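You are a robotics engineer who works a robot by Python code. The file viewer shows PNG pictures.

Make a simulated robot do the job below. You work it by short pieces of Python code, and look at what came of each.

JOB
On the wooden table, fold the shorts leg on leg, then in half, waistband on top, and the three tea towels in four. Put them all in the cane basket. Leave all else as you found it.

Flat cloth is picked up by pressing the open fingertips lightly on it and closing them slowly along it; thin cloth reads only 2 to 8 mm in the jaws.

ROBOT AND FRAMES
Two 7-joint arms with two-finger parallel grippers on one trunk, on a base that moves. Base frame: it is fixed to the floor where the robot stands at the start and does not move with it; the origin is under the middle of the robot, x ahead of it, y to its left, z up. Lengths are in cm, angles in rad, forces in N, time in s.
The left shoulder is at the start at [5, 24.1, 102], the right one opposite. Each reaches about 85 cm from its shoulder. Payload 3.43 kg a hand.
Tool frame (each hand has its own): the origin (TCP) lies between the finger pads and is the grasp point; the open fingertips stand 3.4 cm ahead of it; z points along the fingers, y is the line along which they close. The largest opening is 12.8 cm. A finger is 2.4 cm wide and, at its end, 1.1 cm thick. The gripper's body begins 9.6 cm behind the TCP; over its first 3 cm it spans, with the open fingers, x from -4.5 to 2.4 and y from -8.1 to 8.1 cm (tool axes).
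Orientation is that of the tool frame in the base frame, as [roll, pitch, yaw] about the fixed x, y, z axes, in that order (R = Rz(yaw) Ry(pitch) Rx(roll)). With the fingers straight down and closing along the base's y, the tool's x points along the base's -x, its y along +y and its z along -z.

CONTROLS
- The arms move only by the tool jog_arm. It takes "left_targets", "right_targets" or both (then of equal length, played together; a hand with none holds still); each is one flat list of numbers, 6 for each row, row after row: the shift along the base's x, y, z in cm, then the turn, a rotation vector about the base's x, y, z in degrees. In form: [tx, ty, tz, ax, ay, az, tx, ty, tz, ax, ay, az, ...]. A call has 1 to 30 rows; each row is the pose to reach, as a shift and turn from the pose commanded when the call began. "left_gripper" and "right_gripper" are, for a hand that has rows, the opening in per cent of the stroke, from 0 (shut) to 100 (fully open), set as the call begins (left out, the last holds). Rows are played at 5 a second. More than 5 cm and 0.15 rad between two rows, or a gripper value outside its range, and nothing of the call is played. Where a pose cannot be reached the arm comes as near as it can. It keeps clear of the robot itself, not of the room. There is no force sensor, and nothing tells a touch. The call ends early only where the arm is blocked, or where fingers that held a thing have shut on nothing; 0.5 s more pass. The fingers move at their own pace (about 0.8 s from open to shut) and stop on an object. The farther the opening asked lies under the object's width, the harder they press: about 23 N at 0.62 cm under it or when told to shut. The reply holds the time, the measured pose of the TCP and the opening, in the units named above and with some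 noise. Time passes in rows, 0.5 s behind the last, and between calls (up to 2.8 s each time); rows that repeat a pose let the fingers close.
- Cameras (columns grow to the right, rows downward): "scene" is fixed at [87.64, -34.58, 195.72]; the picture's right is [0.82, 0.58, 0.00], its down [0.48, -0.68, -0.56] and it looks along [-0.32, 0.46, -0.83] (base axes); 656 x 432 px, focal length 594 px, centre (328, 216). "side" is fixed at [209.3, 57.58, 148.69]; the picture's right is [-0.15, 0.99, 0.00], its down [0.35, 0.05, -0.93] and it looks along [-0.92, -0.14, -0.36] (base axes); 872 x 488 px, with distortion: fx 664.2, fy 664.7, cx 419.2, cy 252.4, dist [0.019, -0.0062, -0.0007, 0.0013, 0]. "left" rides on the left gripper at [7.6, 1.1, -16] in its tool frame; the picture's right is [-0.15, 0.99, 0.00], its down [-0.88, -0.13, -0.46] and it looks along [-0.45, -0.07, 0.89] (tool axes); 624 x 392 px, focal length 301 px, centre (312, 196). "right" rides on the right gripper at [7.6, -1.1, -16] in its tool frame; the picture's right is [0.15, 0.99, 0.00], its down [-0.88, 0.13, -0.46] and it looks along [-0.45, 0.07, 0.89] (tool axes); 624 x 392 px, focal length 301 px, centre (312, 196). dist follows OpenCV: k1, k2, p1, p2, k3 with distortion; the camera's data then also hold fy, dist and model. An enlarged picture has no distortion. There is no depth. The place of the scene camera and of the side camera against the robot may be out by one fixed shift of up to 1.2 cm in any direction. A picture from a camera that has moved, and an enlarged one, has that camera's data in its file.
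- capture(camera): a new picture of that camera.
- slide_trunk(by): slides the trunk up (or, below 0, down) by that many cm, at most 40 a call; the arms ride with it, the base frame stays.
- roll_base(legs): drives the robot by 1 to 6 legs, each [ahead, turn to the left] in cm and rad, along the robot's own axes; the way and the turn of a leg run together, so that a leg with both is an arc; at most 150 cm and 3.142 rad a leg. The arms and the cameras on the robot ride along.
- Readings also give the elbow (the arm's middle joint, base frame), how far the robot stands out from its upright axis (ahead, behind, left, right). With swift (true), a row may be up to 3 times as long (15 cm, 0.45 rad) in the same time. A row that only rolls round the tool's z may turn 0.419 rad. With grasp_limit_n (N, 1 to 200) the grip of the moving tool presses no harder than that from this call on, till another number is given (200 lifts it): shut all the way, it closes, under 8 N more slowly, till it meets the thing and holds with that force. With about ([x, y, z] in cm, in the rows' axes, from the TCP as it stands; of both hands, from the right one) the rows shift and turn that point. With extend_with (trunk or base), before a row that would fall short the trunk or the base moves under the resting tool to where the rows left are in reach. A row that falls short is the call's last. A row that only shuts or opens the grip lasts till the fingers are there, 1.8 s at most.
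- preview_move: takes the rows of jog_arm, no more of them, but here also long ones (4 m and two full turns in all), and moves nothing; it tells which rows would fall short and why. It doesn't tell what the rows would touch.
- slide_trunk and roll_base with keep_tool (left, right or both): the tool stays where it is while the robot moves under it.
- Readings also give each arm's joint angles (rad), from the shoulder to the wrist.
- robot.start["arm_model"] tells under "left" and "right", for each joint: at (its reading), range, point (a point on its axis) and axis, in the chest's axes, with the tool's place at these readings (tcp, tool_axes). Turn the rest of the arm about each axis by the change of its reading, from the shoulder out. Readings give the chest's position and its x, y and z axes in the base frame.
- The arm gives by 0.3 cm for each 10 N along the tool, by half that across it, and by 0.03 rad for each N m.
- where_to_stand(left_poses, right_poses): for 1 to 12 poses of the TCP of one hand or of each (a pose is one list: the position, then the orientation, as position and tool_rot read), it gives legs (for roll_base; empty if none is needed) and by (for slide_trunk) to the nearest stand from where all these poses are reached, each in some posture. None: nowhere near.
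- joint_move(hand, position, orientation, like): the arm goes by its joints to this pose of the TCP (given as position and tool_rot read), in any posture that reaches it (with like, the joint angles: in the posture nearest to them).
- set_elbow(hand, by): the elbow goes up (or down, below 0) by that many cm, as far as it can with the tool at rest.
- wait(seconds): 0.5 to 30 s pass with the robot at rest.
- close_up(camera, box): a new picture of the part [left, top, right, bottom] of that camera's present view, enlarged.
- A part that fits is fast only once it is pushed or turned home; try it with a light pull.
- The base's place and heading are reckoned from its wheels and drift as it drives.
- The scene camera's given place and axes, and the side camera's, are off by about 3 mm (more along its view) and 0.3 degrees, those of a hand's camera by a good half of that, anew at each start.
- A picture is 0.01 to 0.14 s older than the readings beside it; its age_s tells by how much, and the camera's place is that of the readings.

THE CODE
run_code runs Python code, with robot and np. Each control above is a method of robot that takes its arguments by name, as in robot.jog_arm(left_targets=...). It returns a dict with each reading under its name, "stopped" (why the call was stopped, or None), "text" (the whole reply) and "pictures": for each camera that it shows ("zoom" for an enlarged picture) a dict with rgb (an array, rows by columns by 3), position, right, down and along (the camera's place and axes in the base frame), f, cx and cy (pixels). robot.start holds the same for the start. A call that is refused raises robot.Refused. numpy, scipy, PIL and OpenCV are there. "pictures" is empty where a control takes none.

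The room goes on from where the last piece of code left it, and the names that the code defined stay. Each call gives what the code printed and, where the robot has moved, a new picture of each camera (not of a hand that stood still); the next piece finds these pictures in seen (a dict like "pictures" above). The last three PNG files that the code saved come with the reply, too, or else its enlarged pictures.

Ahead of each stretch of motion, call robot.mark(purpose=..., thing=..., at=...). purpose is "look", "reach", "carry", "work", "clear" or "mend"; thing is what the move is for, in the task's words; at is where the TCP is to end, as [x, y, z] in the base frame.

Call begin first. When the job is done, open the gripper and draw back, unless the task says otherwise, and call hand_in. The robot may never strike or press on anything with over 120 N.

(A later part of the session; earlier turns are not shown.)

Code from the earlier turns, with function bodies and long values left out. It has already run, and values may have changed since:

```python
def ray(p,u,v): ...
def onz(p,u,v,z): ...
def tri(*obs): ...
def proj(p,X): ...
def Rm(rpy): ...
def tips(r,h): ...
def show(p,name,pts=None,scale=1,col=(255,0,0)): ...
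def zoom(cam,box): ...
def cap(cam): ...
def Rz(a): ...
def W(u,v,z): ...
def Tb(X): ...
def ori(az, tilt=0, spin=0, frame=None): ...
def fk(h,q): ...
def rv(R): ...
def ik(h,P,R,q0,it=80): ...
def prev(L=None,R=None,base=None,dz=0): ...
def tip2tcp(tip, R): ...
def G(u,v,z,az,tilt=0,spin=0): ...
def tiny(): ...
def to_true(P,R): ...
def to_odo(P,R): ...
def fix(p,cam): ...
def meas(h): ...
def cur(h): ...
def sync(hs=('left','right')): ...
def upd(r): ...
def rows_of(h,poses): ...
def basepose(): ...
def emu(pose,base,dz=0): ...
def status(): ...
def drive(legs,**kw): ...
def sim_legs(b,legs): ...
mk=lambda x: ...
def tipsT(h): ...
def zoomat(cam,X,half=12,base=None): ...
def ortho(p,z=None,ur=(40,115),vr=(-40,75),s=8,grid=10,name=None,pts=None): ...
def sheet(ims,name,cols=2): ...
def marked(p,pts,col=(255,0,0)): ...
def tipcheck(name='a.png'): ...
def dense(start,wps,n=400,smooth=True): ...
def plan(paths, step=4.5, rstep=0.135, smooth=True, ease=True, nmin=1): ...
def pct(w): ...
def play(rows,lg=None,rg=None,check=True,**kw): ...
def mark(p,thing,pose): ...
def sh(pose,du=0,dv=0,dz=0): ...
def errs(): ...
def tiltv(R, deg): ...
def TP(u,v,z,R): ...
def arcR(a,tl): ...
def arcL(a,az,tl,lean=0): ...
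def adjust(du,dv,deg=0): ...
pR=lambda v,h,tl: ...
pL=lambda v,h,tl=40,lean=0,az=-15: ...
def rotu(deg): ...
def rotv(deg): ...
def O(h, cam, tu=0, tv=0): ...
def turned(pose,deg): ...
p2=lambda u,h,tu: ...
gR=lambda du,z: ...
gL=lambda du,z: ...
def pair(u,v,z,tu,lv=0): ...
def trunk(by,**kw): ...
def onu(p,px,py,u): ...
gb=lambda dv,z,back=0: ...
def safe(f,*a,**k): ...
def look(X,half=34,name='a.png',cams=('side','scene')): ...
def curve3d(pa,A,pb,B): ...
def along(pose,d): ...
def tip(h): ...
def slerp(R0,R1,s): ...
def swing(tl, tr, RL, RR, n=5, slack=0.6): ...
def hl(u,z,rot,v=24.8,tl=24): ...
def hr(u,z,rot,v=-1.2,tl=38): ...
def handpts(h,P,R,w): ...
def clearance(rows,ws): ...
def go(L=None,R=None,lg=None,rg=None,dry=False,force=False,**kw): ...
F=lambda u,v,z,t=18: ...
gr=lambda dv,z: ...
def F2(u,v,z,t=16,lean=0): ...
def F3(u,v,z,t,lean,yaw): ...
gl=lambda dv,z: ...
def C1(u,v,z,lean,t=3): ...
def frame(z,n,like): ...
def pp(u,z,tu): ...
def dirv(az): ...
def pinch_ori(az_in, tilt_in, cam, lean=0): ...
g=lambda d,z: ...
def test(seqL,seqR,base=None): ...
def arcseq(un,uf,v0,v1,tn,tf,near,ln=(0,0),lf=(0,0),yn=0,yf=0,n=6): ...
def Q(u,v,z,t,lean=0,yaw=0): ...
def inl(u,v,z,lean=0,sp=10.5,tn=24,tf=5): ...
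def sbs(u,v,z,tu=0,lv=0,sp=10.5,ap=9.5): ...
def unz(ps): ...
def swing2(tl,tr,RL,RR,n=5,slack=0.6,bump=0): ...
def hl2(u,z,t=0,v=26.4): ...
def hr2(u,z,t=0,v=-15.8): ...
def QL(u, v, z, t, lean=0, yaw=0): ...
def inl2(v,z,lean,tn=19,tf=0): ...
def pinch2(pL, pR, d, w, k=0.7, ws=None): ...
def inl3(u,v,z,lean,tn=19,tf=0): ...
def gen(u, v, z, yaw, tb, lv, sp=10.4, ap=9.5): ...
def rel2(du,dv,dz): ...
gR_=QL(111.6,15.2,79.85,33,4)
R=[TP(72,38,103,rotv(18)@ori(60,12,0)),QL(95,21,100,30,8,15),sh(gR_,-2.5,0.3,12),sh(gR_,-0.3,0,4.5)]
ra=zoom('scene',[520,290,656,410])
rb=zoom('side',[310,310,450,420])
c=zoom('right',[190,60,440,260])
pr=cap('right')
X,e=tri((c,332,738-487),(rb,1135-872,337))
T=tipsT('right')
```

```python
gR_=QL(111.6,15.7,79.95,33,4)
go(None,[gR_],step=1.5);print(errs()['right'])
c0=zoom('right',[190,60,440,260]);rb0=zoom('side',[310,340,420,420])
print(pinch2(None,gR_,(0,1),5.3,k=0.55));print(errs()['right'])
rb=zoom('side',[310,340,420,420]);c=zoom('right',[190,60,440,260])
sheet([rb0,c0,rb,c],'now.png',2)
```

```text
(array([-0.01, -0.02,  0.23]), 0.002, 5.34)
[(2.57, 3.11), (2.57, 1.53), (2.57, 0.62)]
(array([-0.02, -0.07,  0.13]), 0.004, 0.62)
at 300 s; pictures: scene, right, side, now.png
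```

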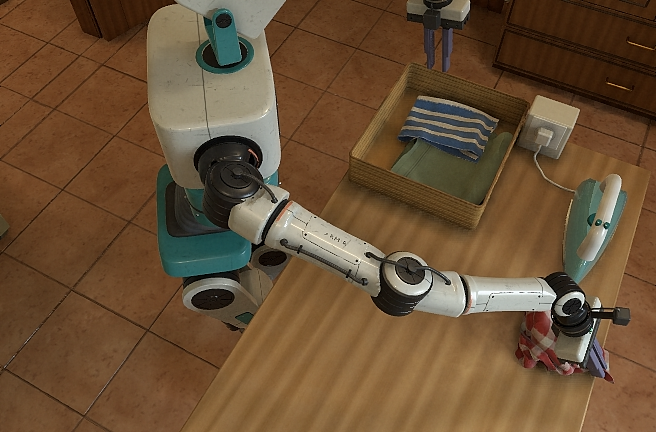

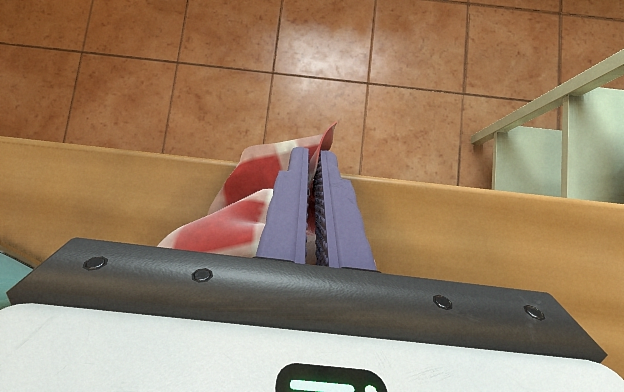

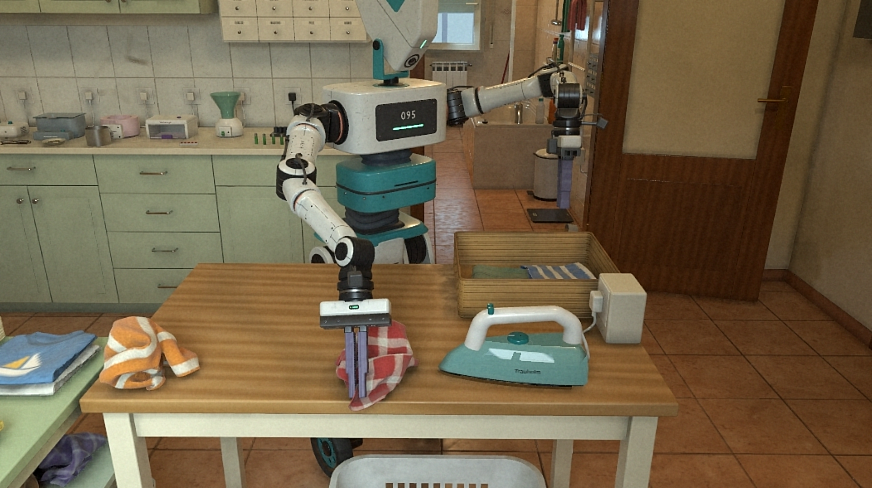

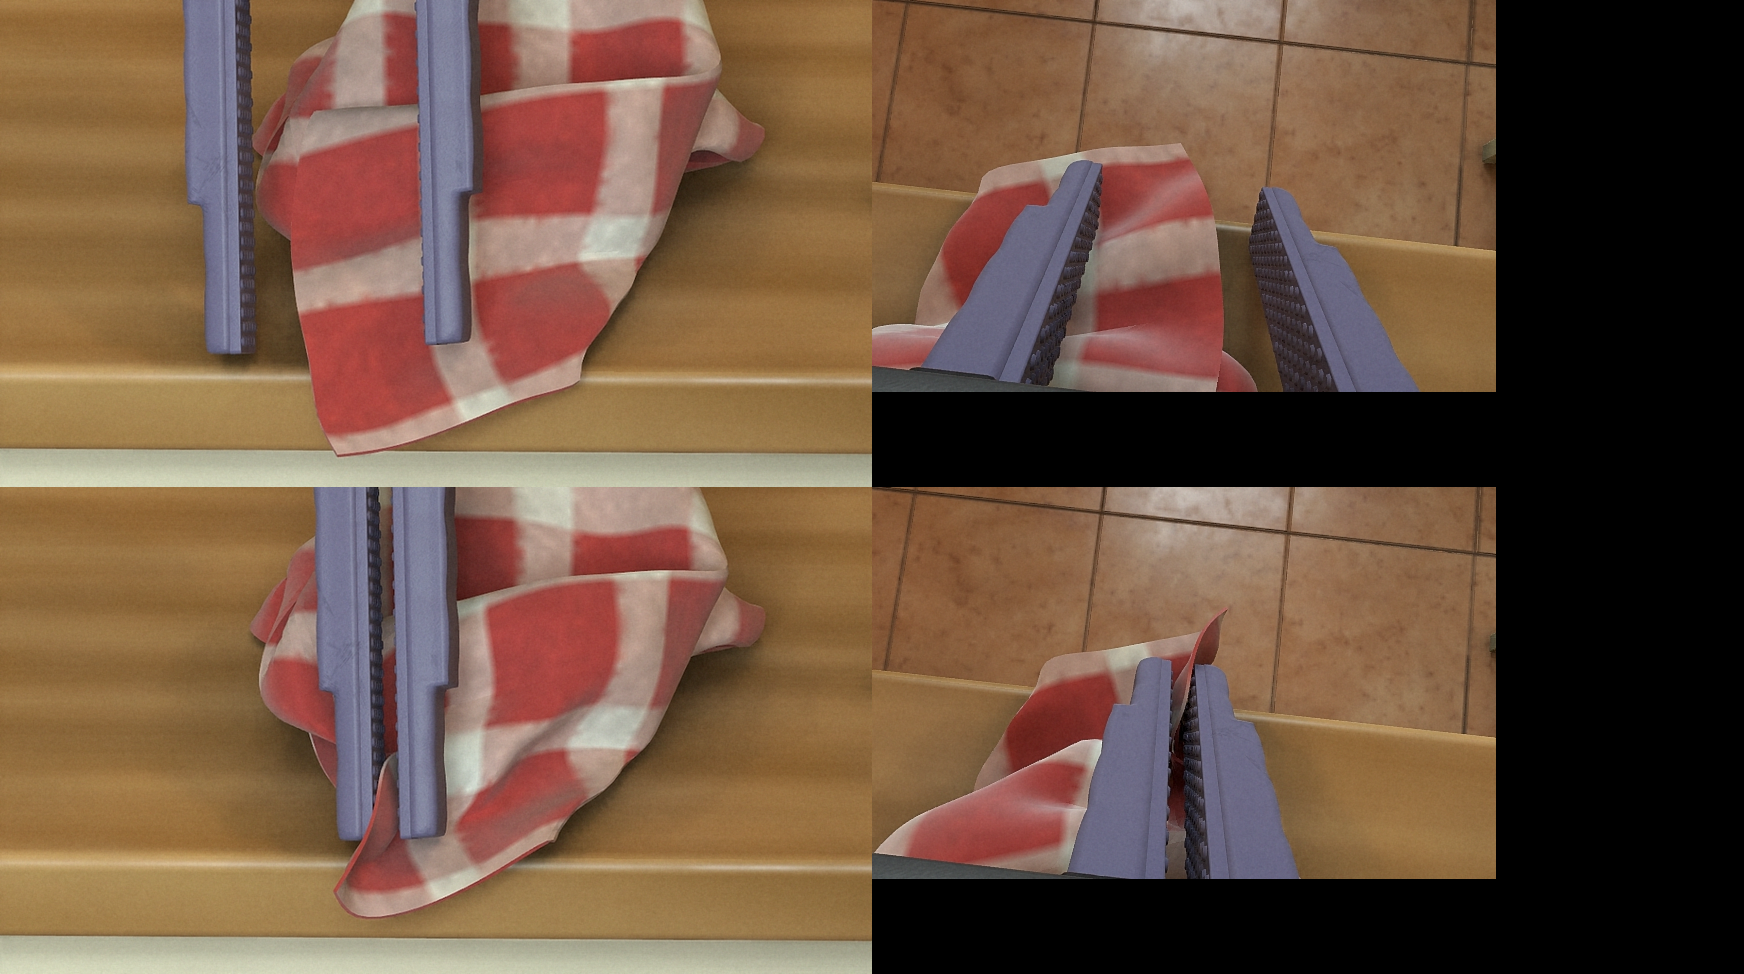

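```python
t0=tip('right');print(t0)
def rotb(pose,deg):
    b=basepose();B=W(b[0],b[1],0);C=Rz(np.radians(deg));return B+C@(pose[0]-B),C@pose[1]
R=[QL(110.5,17.2,85,34,4),QL(104,14,100,42,3,-3),QL(91,14,122,52,0,-9),TP(79,21,141,ori(-14,58,0))]
Lw=rotb(TP(66,22,108,ori(-60,80,180)),36.3)
L0=cur('left');L=[(L0[0]*(1-s)+Lw[0]*s,slerp(L0[1],Lw[1],s)) for s in(0.08,0.35,0.7,1)]
print(go(L,R,lg=7,dry=True))
mark('carry','red tea towel',R[-1])
safe(go,L,R,lg=7,step=4)
status()
sheet([zoom('side',[230,0,620,430]),cap('left')],'now.png',2)
```

```text
[111.6   17.35  80.6 ]
(17, 'every row is in reach')
left tcp(uvz) [ 50.1   47.16 108.56] err [ 0.    0.07 -0.03] rot err 0.005 w 6.97 q [ 1.46  1.34 -1.67  2.36  2.37 -0.08 -0.97] elbow [  0.14  64.7  116.8 ]
right tcp(uvz) [ 76.15  21.69 142.84] err [-0.06 -0.01  0.04] rot err 0.005 w 0.31 q [ 2.72  0.39 -1.94  1.42 -1.65  2.01  1.47] elbow [ 58.24  -1.57 144.5 ]
base [23.36 14.3  38.8 ] chest z 117.96 t 303.8 stopped None
at 304 s; pictures: scene, right, left, side, now.png
```

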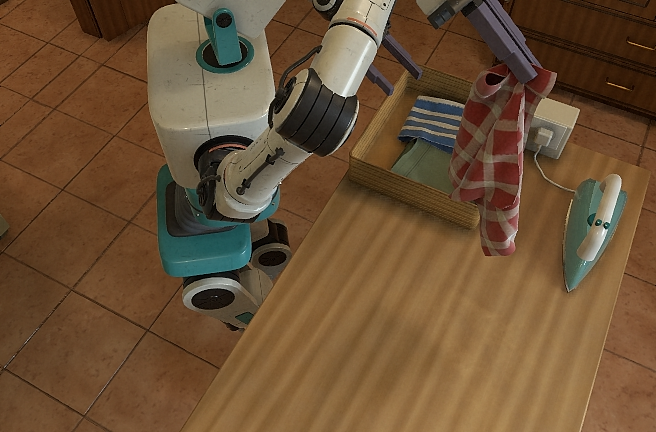

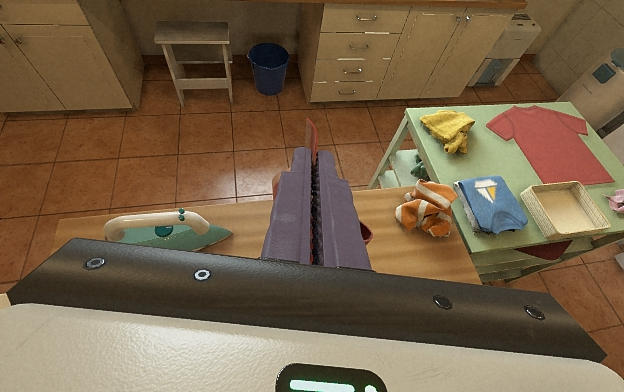

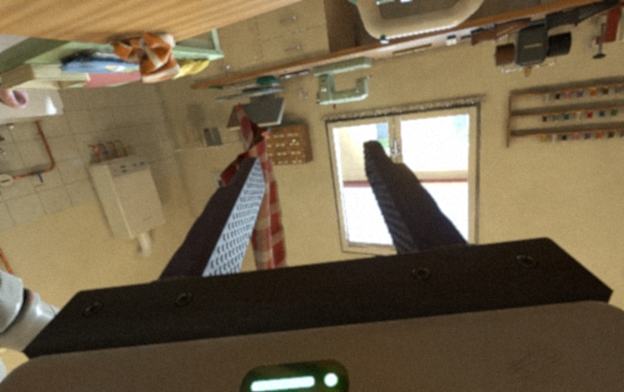

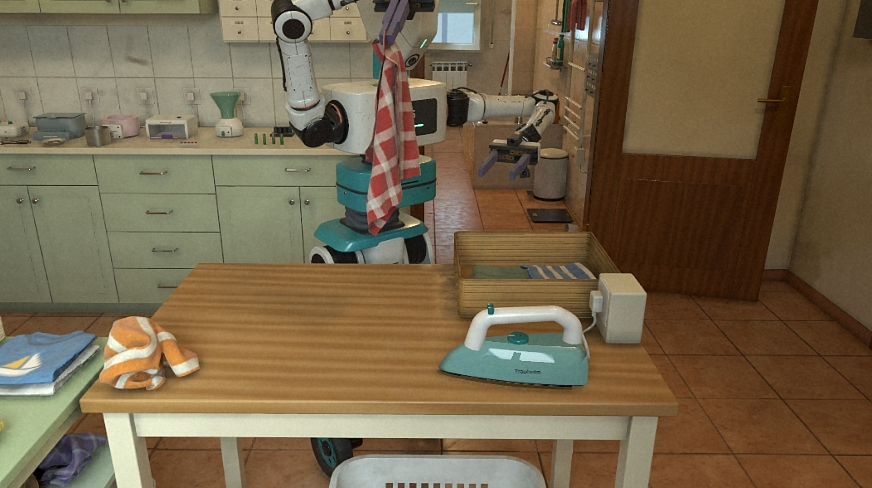

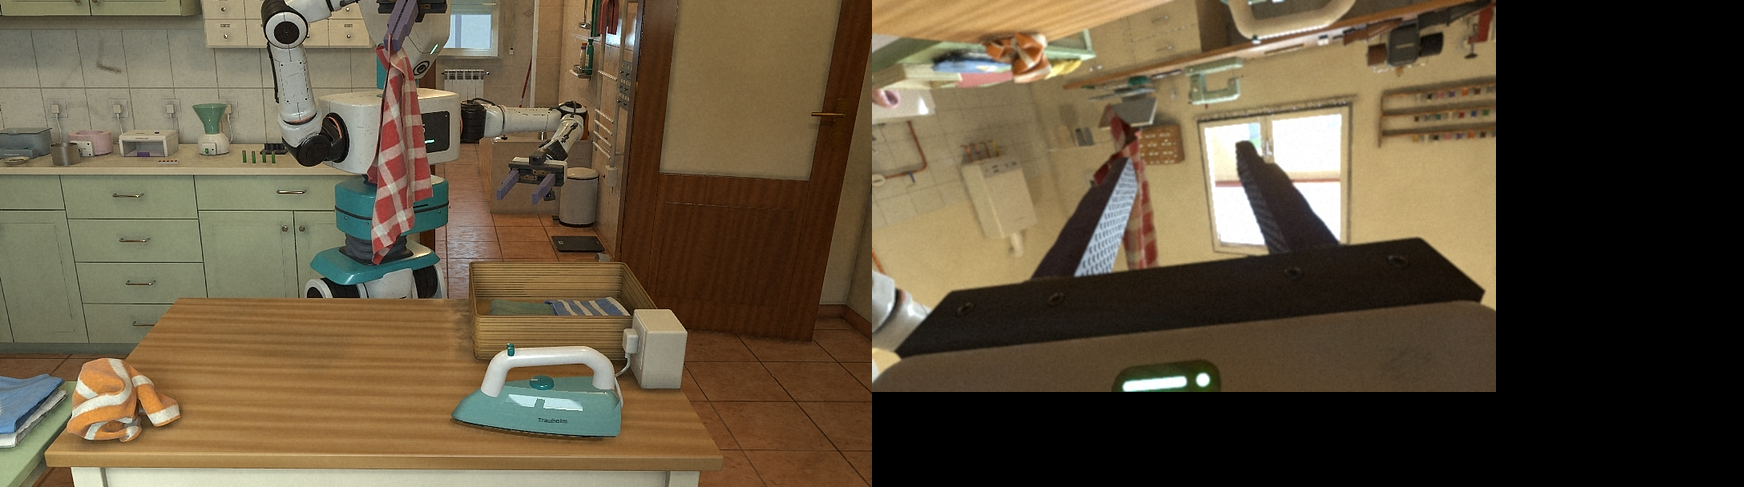

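```python
a=zoom('side',[340,15,450,130]);a2=zoom('side',[330,120,460,245]);b=zoom('scene',[440,30,580,170]);b2=zoom('scene',[420,140,560,270])
sheet([a,b,a2,b2],'now.png',2)
```

```text
at 306 s; pictures: now.png
```

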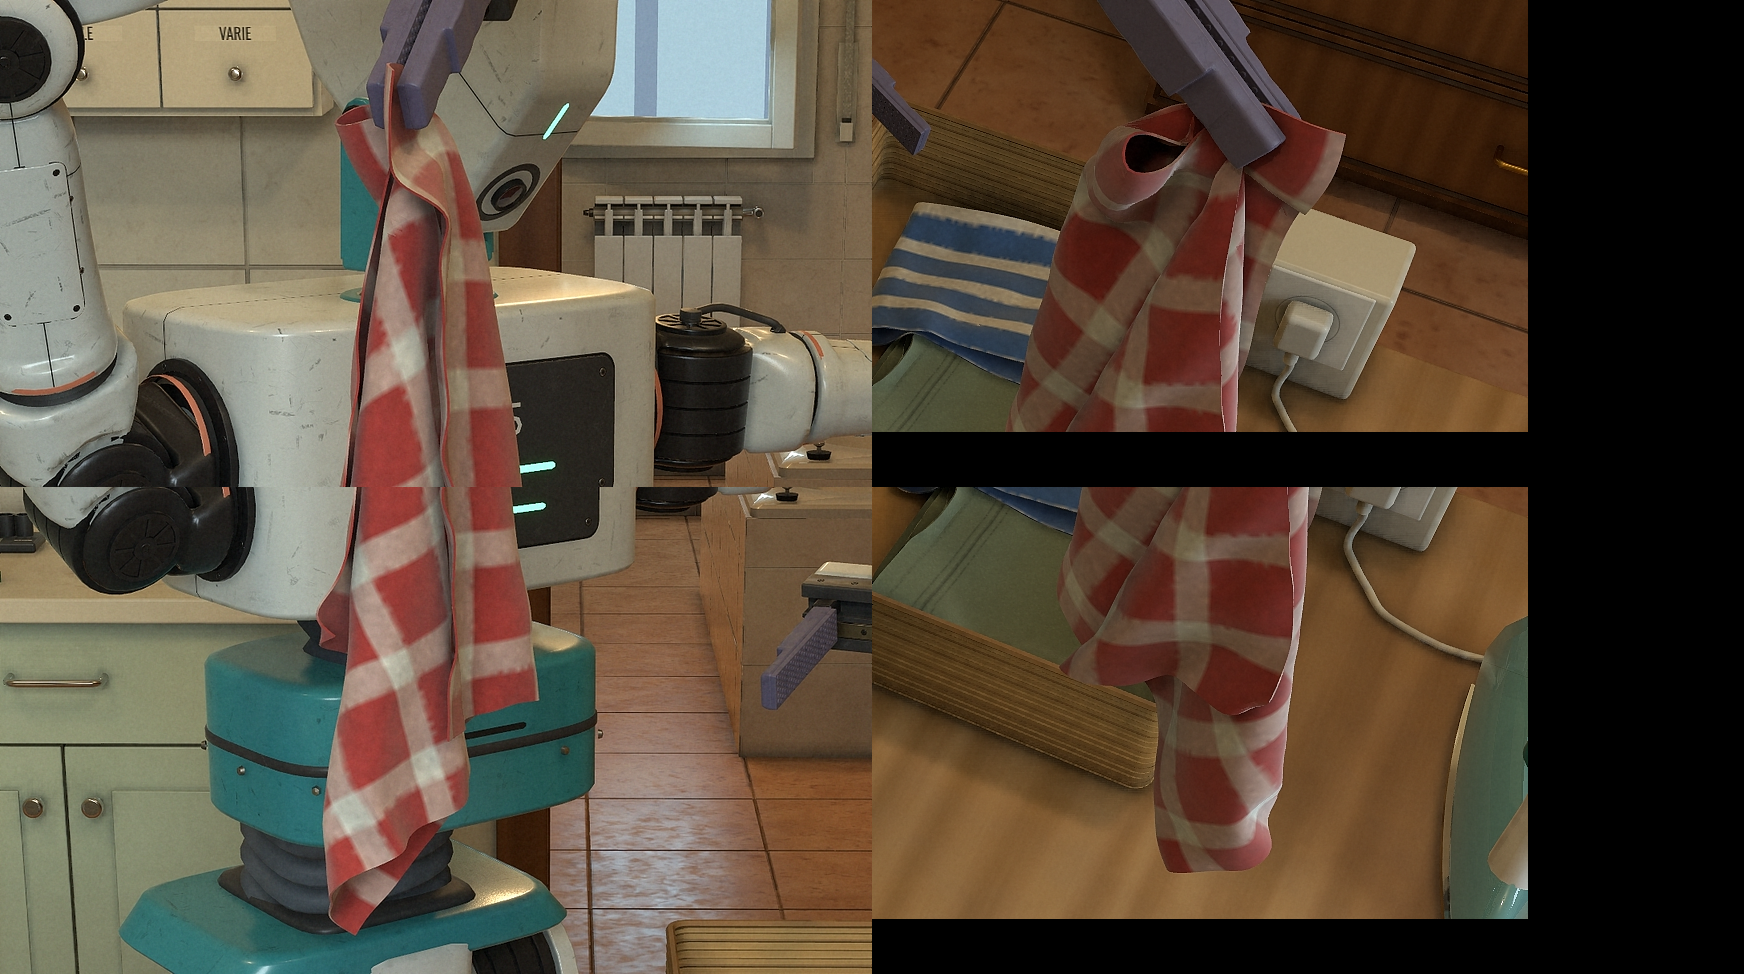

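```python
a2=zoom('side',[350,120,450,240]);c=zoom('left',[190,90,330,280]);b2=zoom('scene',[430,100,550,270])
sheet([a2,c,b2],'now.png',2)
```

```text
at 306 s; pictures: now.png
```

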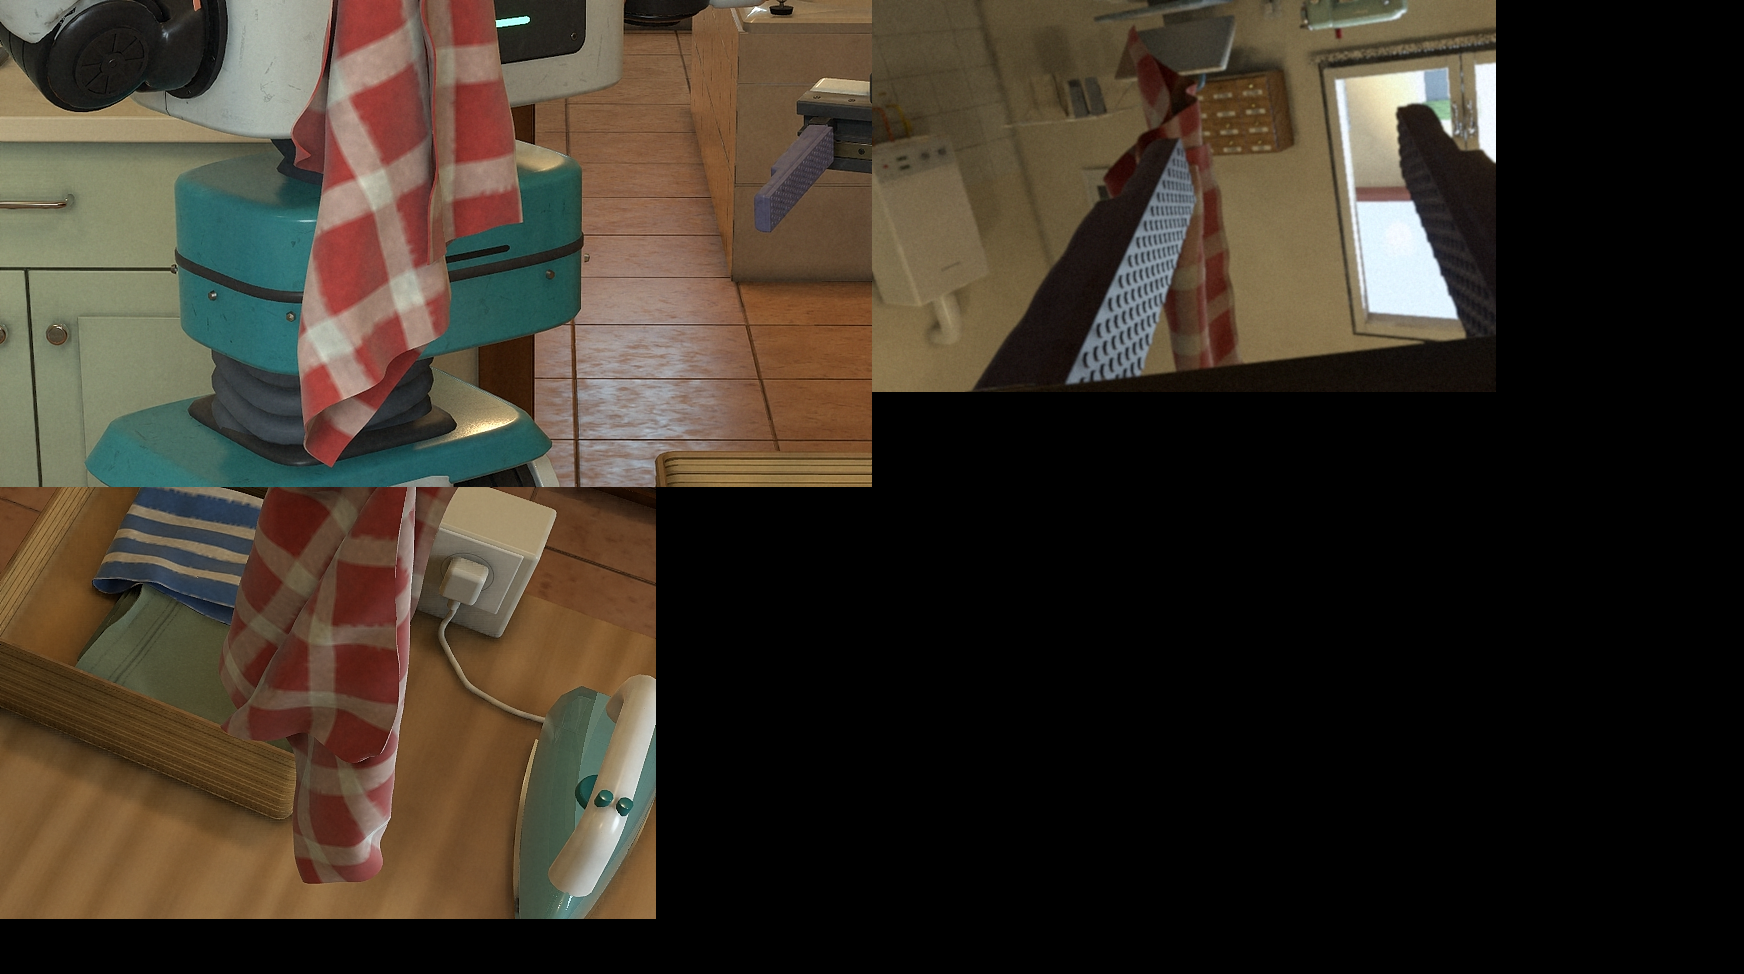

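```python
mark('carry','red tea towel',TP(72,2,141,ori(70,50,0)))
r=drive([[0,np.radians(2.5-basepose()[2])]])
status();print(tip('right'),tip('left'))
R=[TP(73,-6,141,ori(-10,46,0)),TP(73,-1,141,ori(35,44,0)),TP(72,2,141,ori(75,48,0))]
print(go(None,R,dry=True))
go(None,R,step=3,rstep=0.13)
status()
a=zoom('side',[230,15,370,135]);a2=zoom('side',[230,125,370,245]);b2=zoom('scene',[330,120,500,340])
sheet([a,b2,a2,cap('left')],'now.png',2)
```

```text
left tcp(uvz) [ 64.53  24.56 108.56] err [0. 0. 0.] rot err 0.000 w 6.97 q [ 1.46  1.34 -1.67  2.36  2.36 -0.08 -0.97] elbow [ 34.89  68.43 116.8 ]
right tcp(uvz) [ 70.25 -11.48 142.76] err [0. 0. 0.] rot err 0.000 w 0.31 q [ 2.72  0.39 -1.94  1.41 -1.65  2.01  1.47] elbow [ 42.03 -19.3  144.5 ]
base [23.35 13.87  2.31] chest z 117.96 t 308.3 stopped None
[ 72.07 -13.71 140.95] [ 66.19  21.65 107.98]
(18, 'every row is in reach')
left tcp(uvz) [ 64.52  24.54 108.57] err [-0.01 -0.02  0.01] rot err 0.000 w 6.97 q [ 1.47  1.34 -1.67  2.36  2.36 -0.08 -0.97] elbow [ 34.89  68.43 116.8 ]
right tcp(uvz) [ 71.31  -0.45 143.32] err [-0.04 -0.01  0.04] rot err 0.007 w 0.3 q [ 2.26  0.6  -1.25  0.93 -0.89  1.76 -0.46] elbow [ 49.71 -25.02 135.4 ]
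base [23.35 13.87  2.31] chest z 117.92 t 312.9 stopped None
at 313 s; pictures: scene, right, left, side, now.png
```

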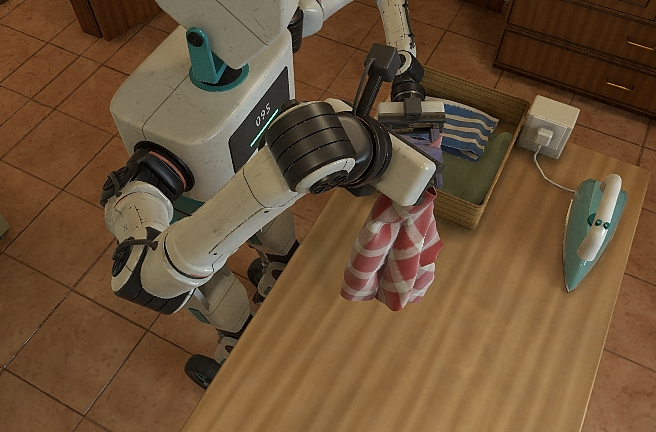

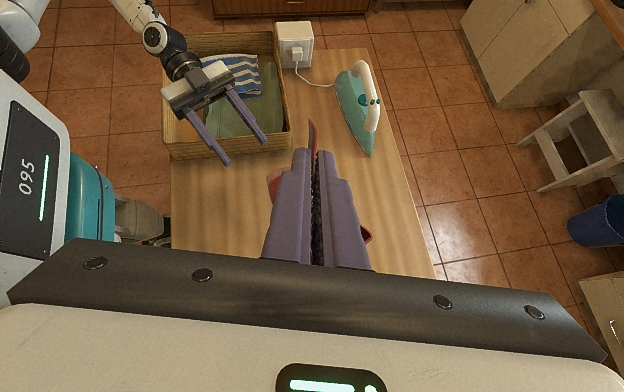

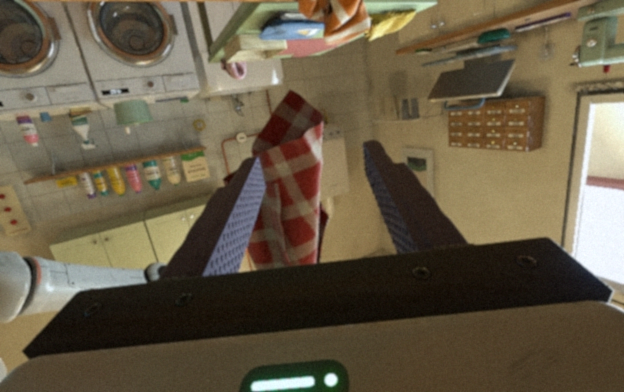

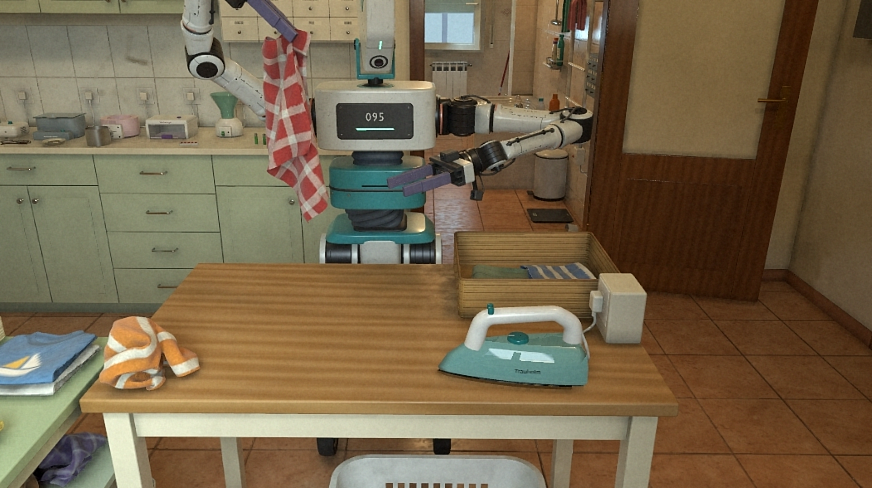

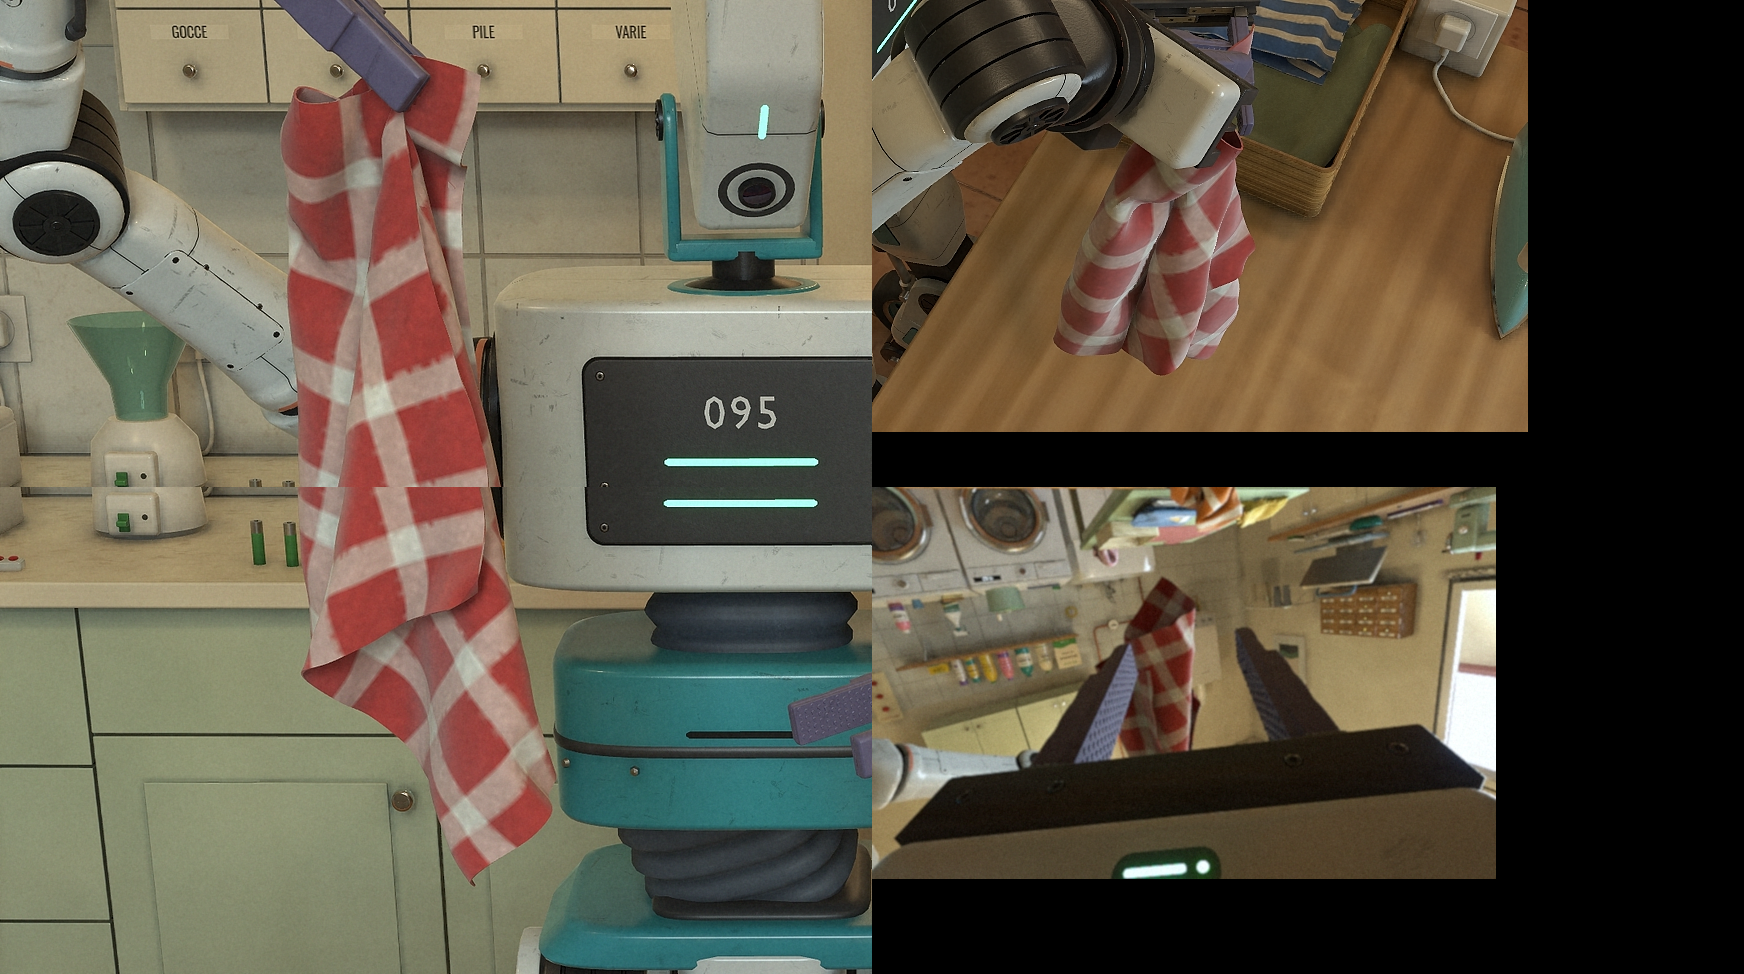

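```python
c=zoom('left',[200,80,370,275]);b2=zoom('scene',[330,215,460,320]);a2=zoom('side',[250,120,350,225]);d=zoom('right',[250,100,400,270])
sheet([c,b2,a2,d],'now.png',2)
```

```text
at 313 s; pictures: now.png
```

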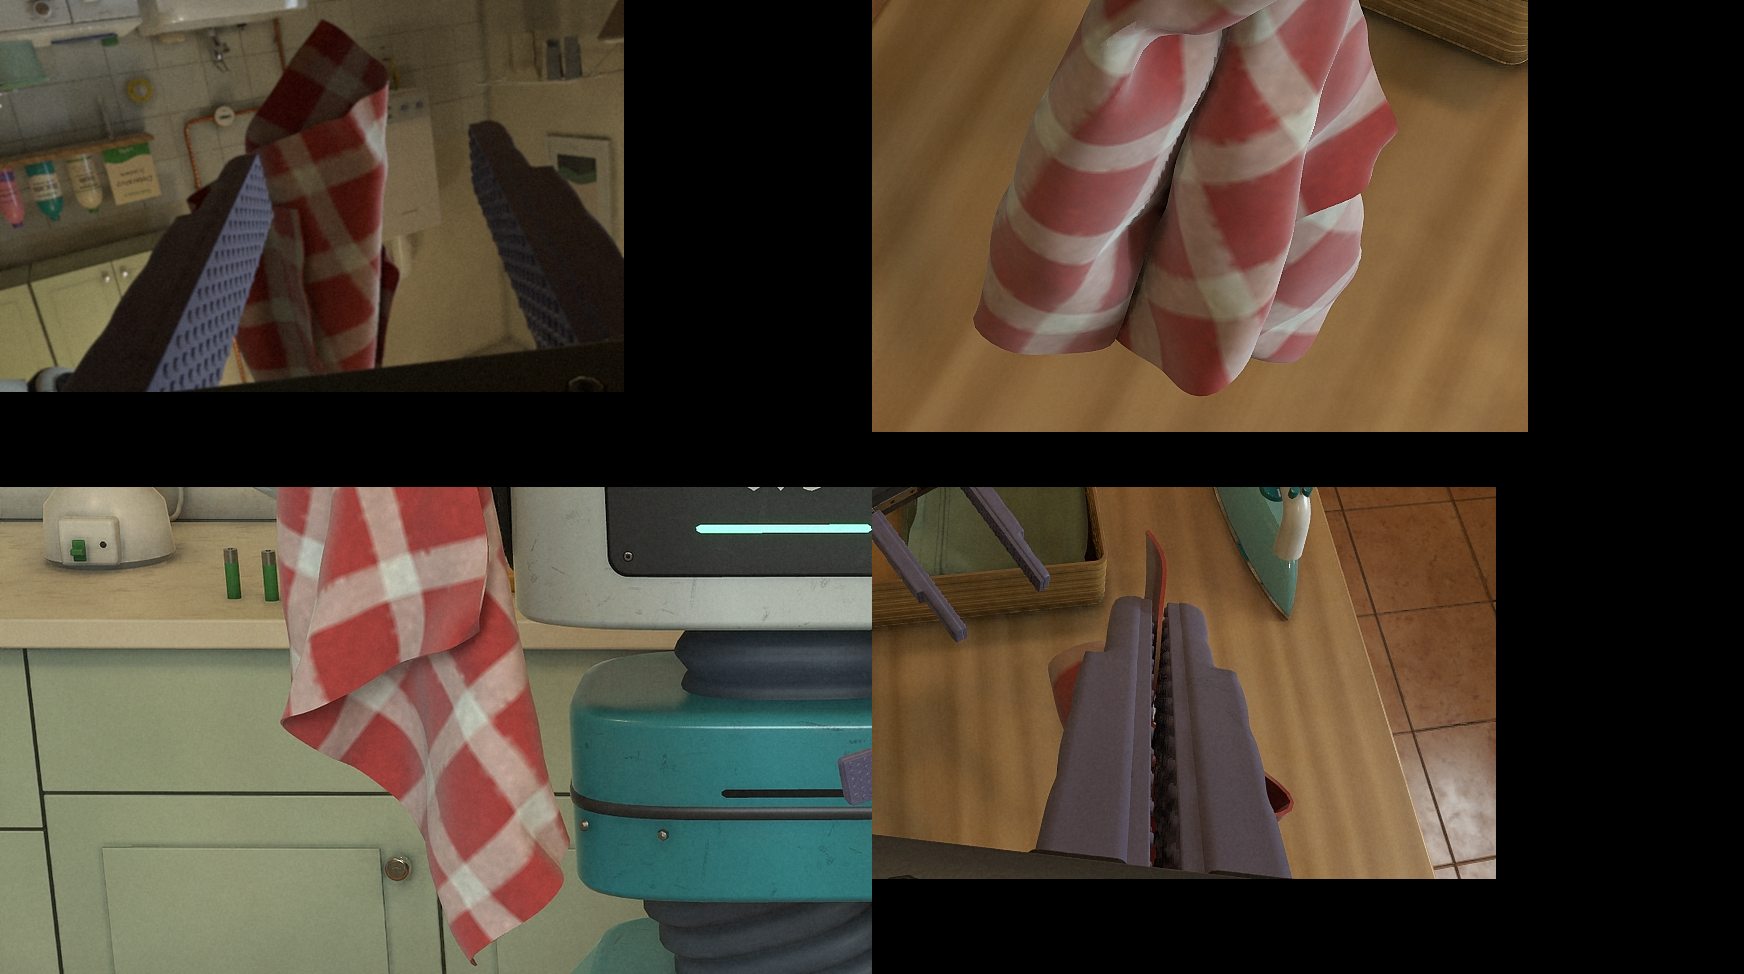

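```python
R=[TP(68,4,141,ori(82,48,0)),TP(63,7,141,ori(90,48,0))]
L=[TP(66,24,126,ori(-72,70,180)),TP(63,15.5,145,ori(-90,56,180))]
print(go(L+[TP(63,9.5,140.8,ori(-90,56,180))],R+R[-1:],lg=4,dry=True))
mark('reach','red tea towel, held corner',L[-1])
go(L,R,lg=4)
status()
a=zoom('side',[270,0,390,70]);c=zoom('left',[220,60,420,230]);d=zoom('right',[220,40,420,210]);b=zoom('scene',[350,40,500,150])
sheet([a,c,d,b],'now.png',2)
```

```text
(13, 'every row is in reach')
left tcp(uvz) [ 62.96  18.27 146.94] err [-0.04 -0.05  0.04] rot err 0.006 w 3.96 q [ 2.27  0.43 -1.2   1.01  2.5  -1.6  -0.47] elbow [ 48.54  50.47 137.1 ]
right tcp(uvz) [ 62.94   4.53 143.31] err [-0.06  0.06  0.03] rot err 0.000 w 0.3 q [ 2.25  0.62 -1.19  1.15 -0.7   1.75 -0.43] elbow [ 49.64 -25.51 135.2 ]
base [23.35 13.87  2.31] chest z 118.02 t 315.9 stopped None
at 316 s; pictures: scene, right, left, side, now.png
```

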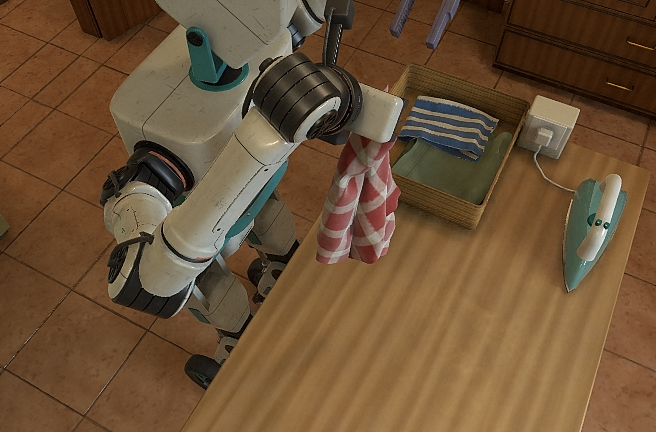

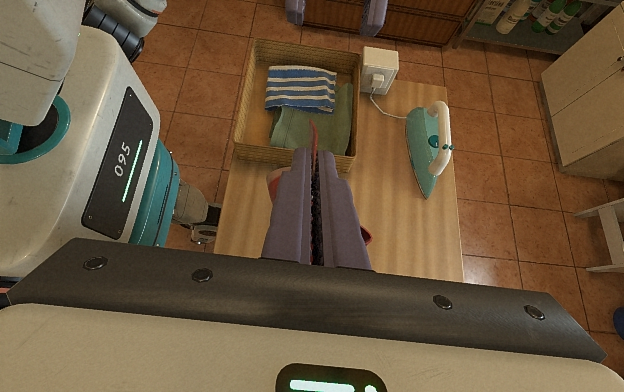

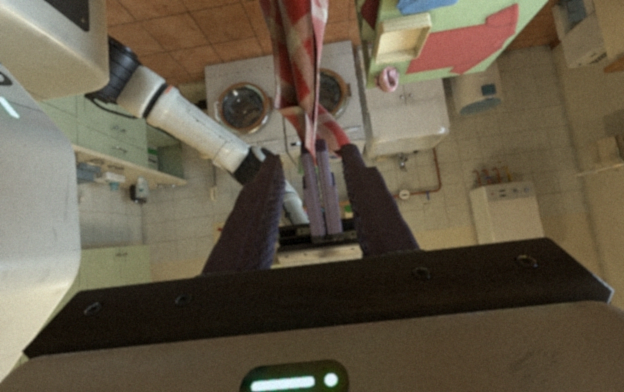

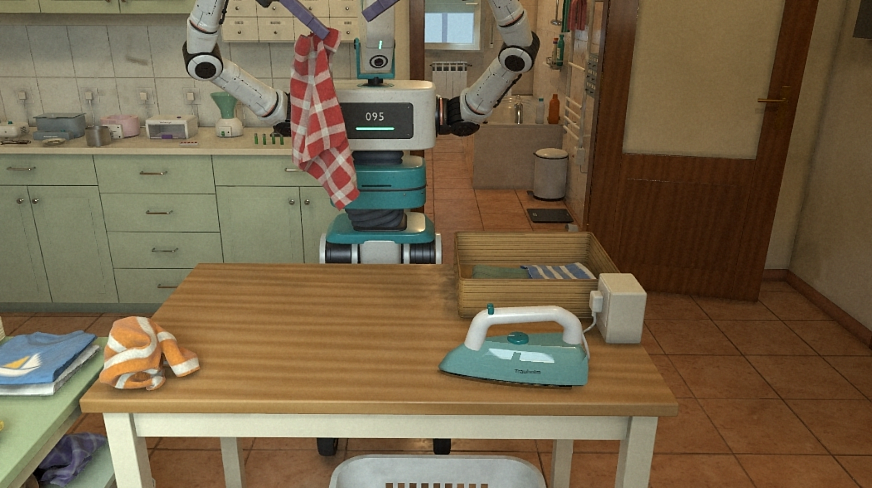

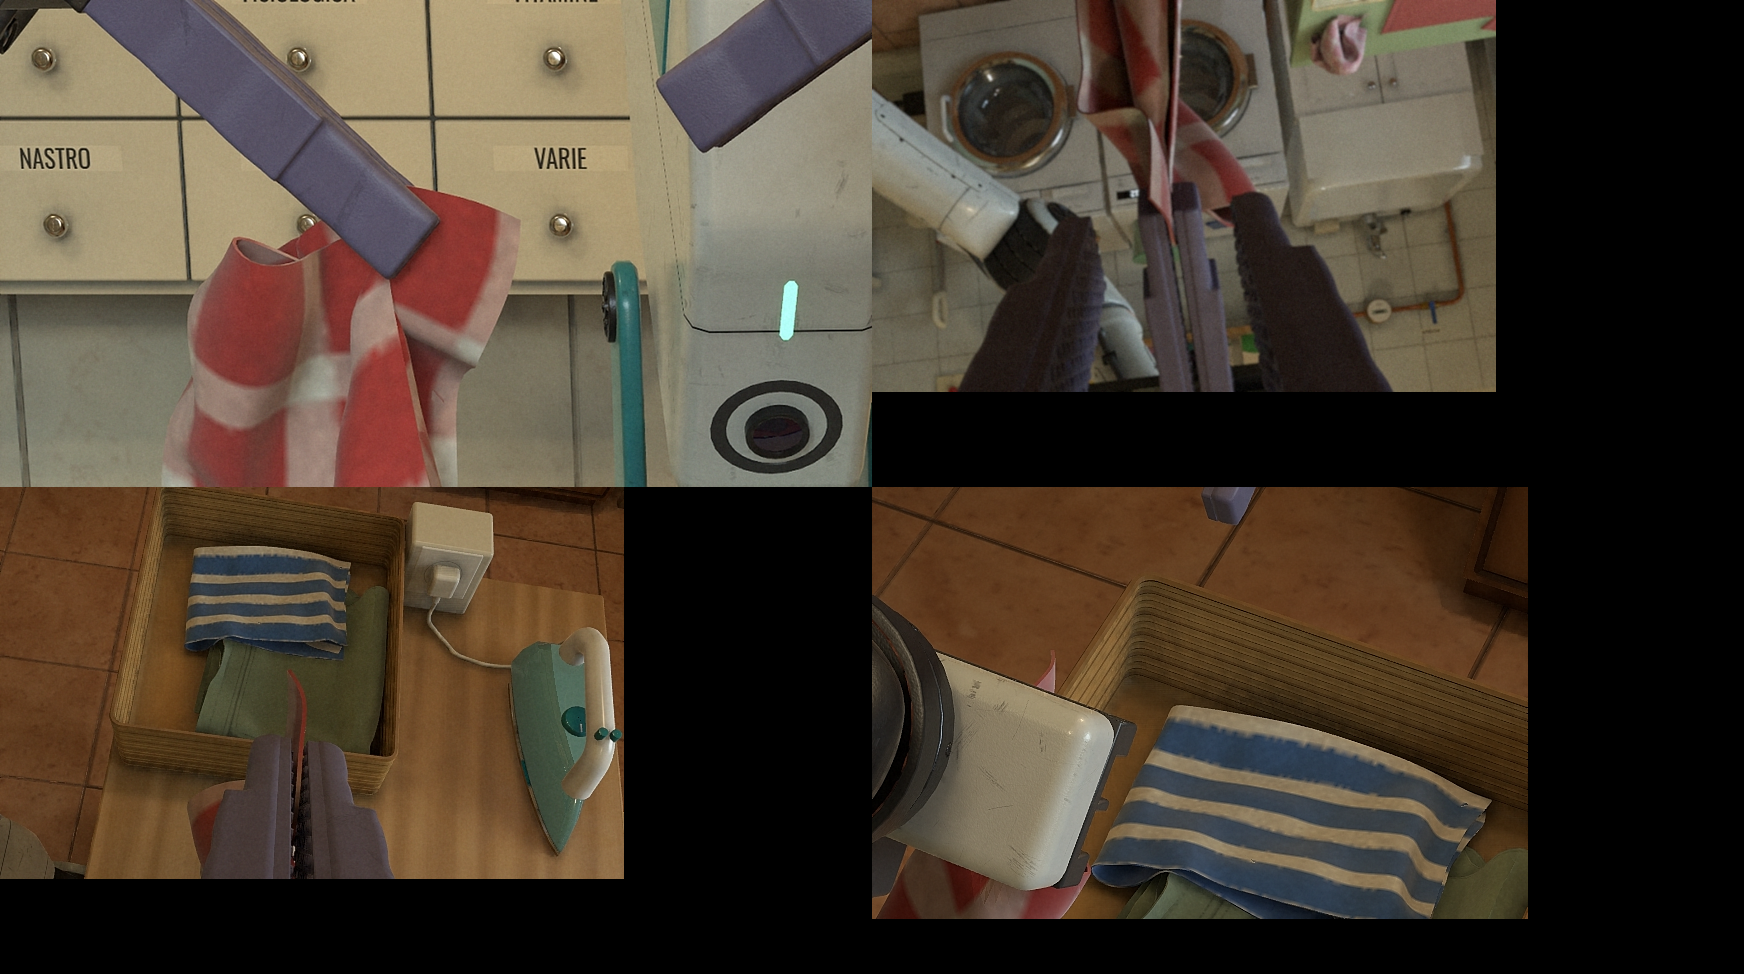

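```python
gL_=TP(62.9,8.5,139.8,ori(-90,45,180))
L=[along(gL_,-4.5),gL_]
print(go(L,None,lg=3,dry=True))
mark('reach','red tea towel, held corner',gL_)
go(L,None,lg=3,step=2.2)
status()
a=zoom('side',[270,0,390,70]);c=zoom('left',[220,60,420,230]);d=zoom('right',[220,40,420,210])
sheet([a,c,d],'now.png',2)
```

```text
(3, 'every row is in reach')
left tcp(uvz) [ 62.89  10.9  142.16] err [-0.01 -0.01 -0.04] rot err 0.002 w 2.96 q [ 2.29  0.26 -1.29  1.01  2.44 -1.58 -0.42] elbow [ 49.42  45.2  138.5 ]
right tcp(uvz) [ 63.    4.5 143.3] err [0.   0.03 0.02] rot err 0.000 w 0.3 q [ 2.25  0.61 -1.19  1.14 -0.7   1.75 -0.43] elbow [ 49.66 -25.41 135.2 ]
base [23.35 13.87  2.31] chest z 117.89 t 318.0 stopped None
at 318 s; pictures: scene, left, side, now.png
```

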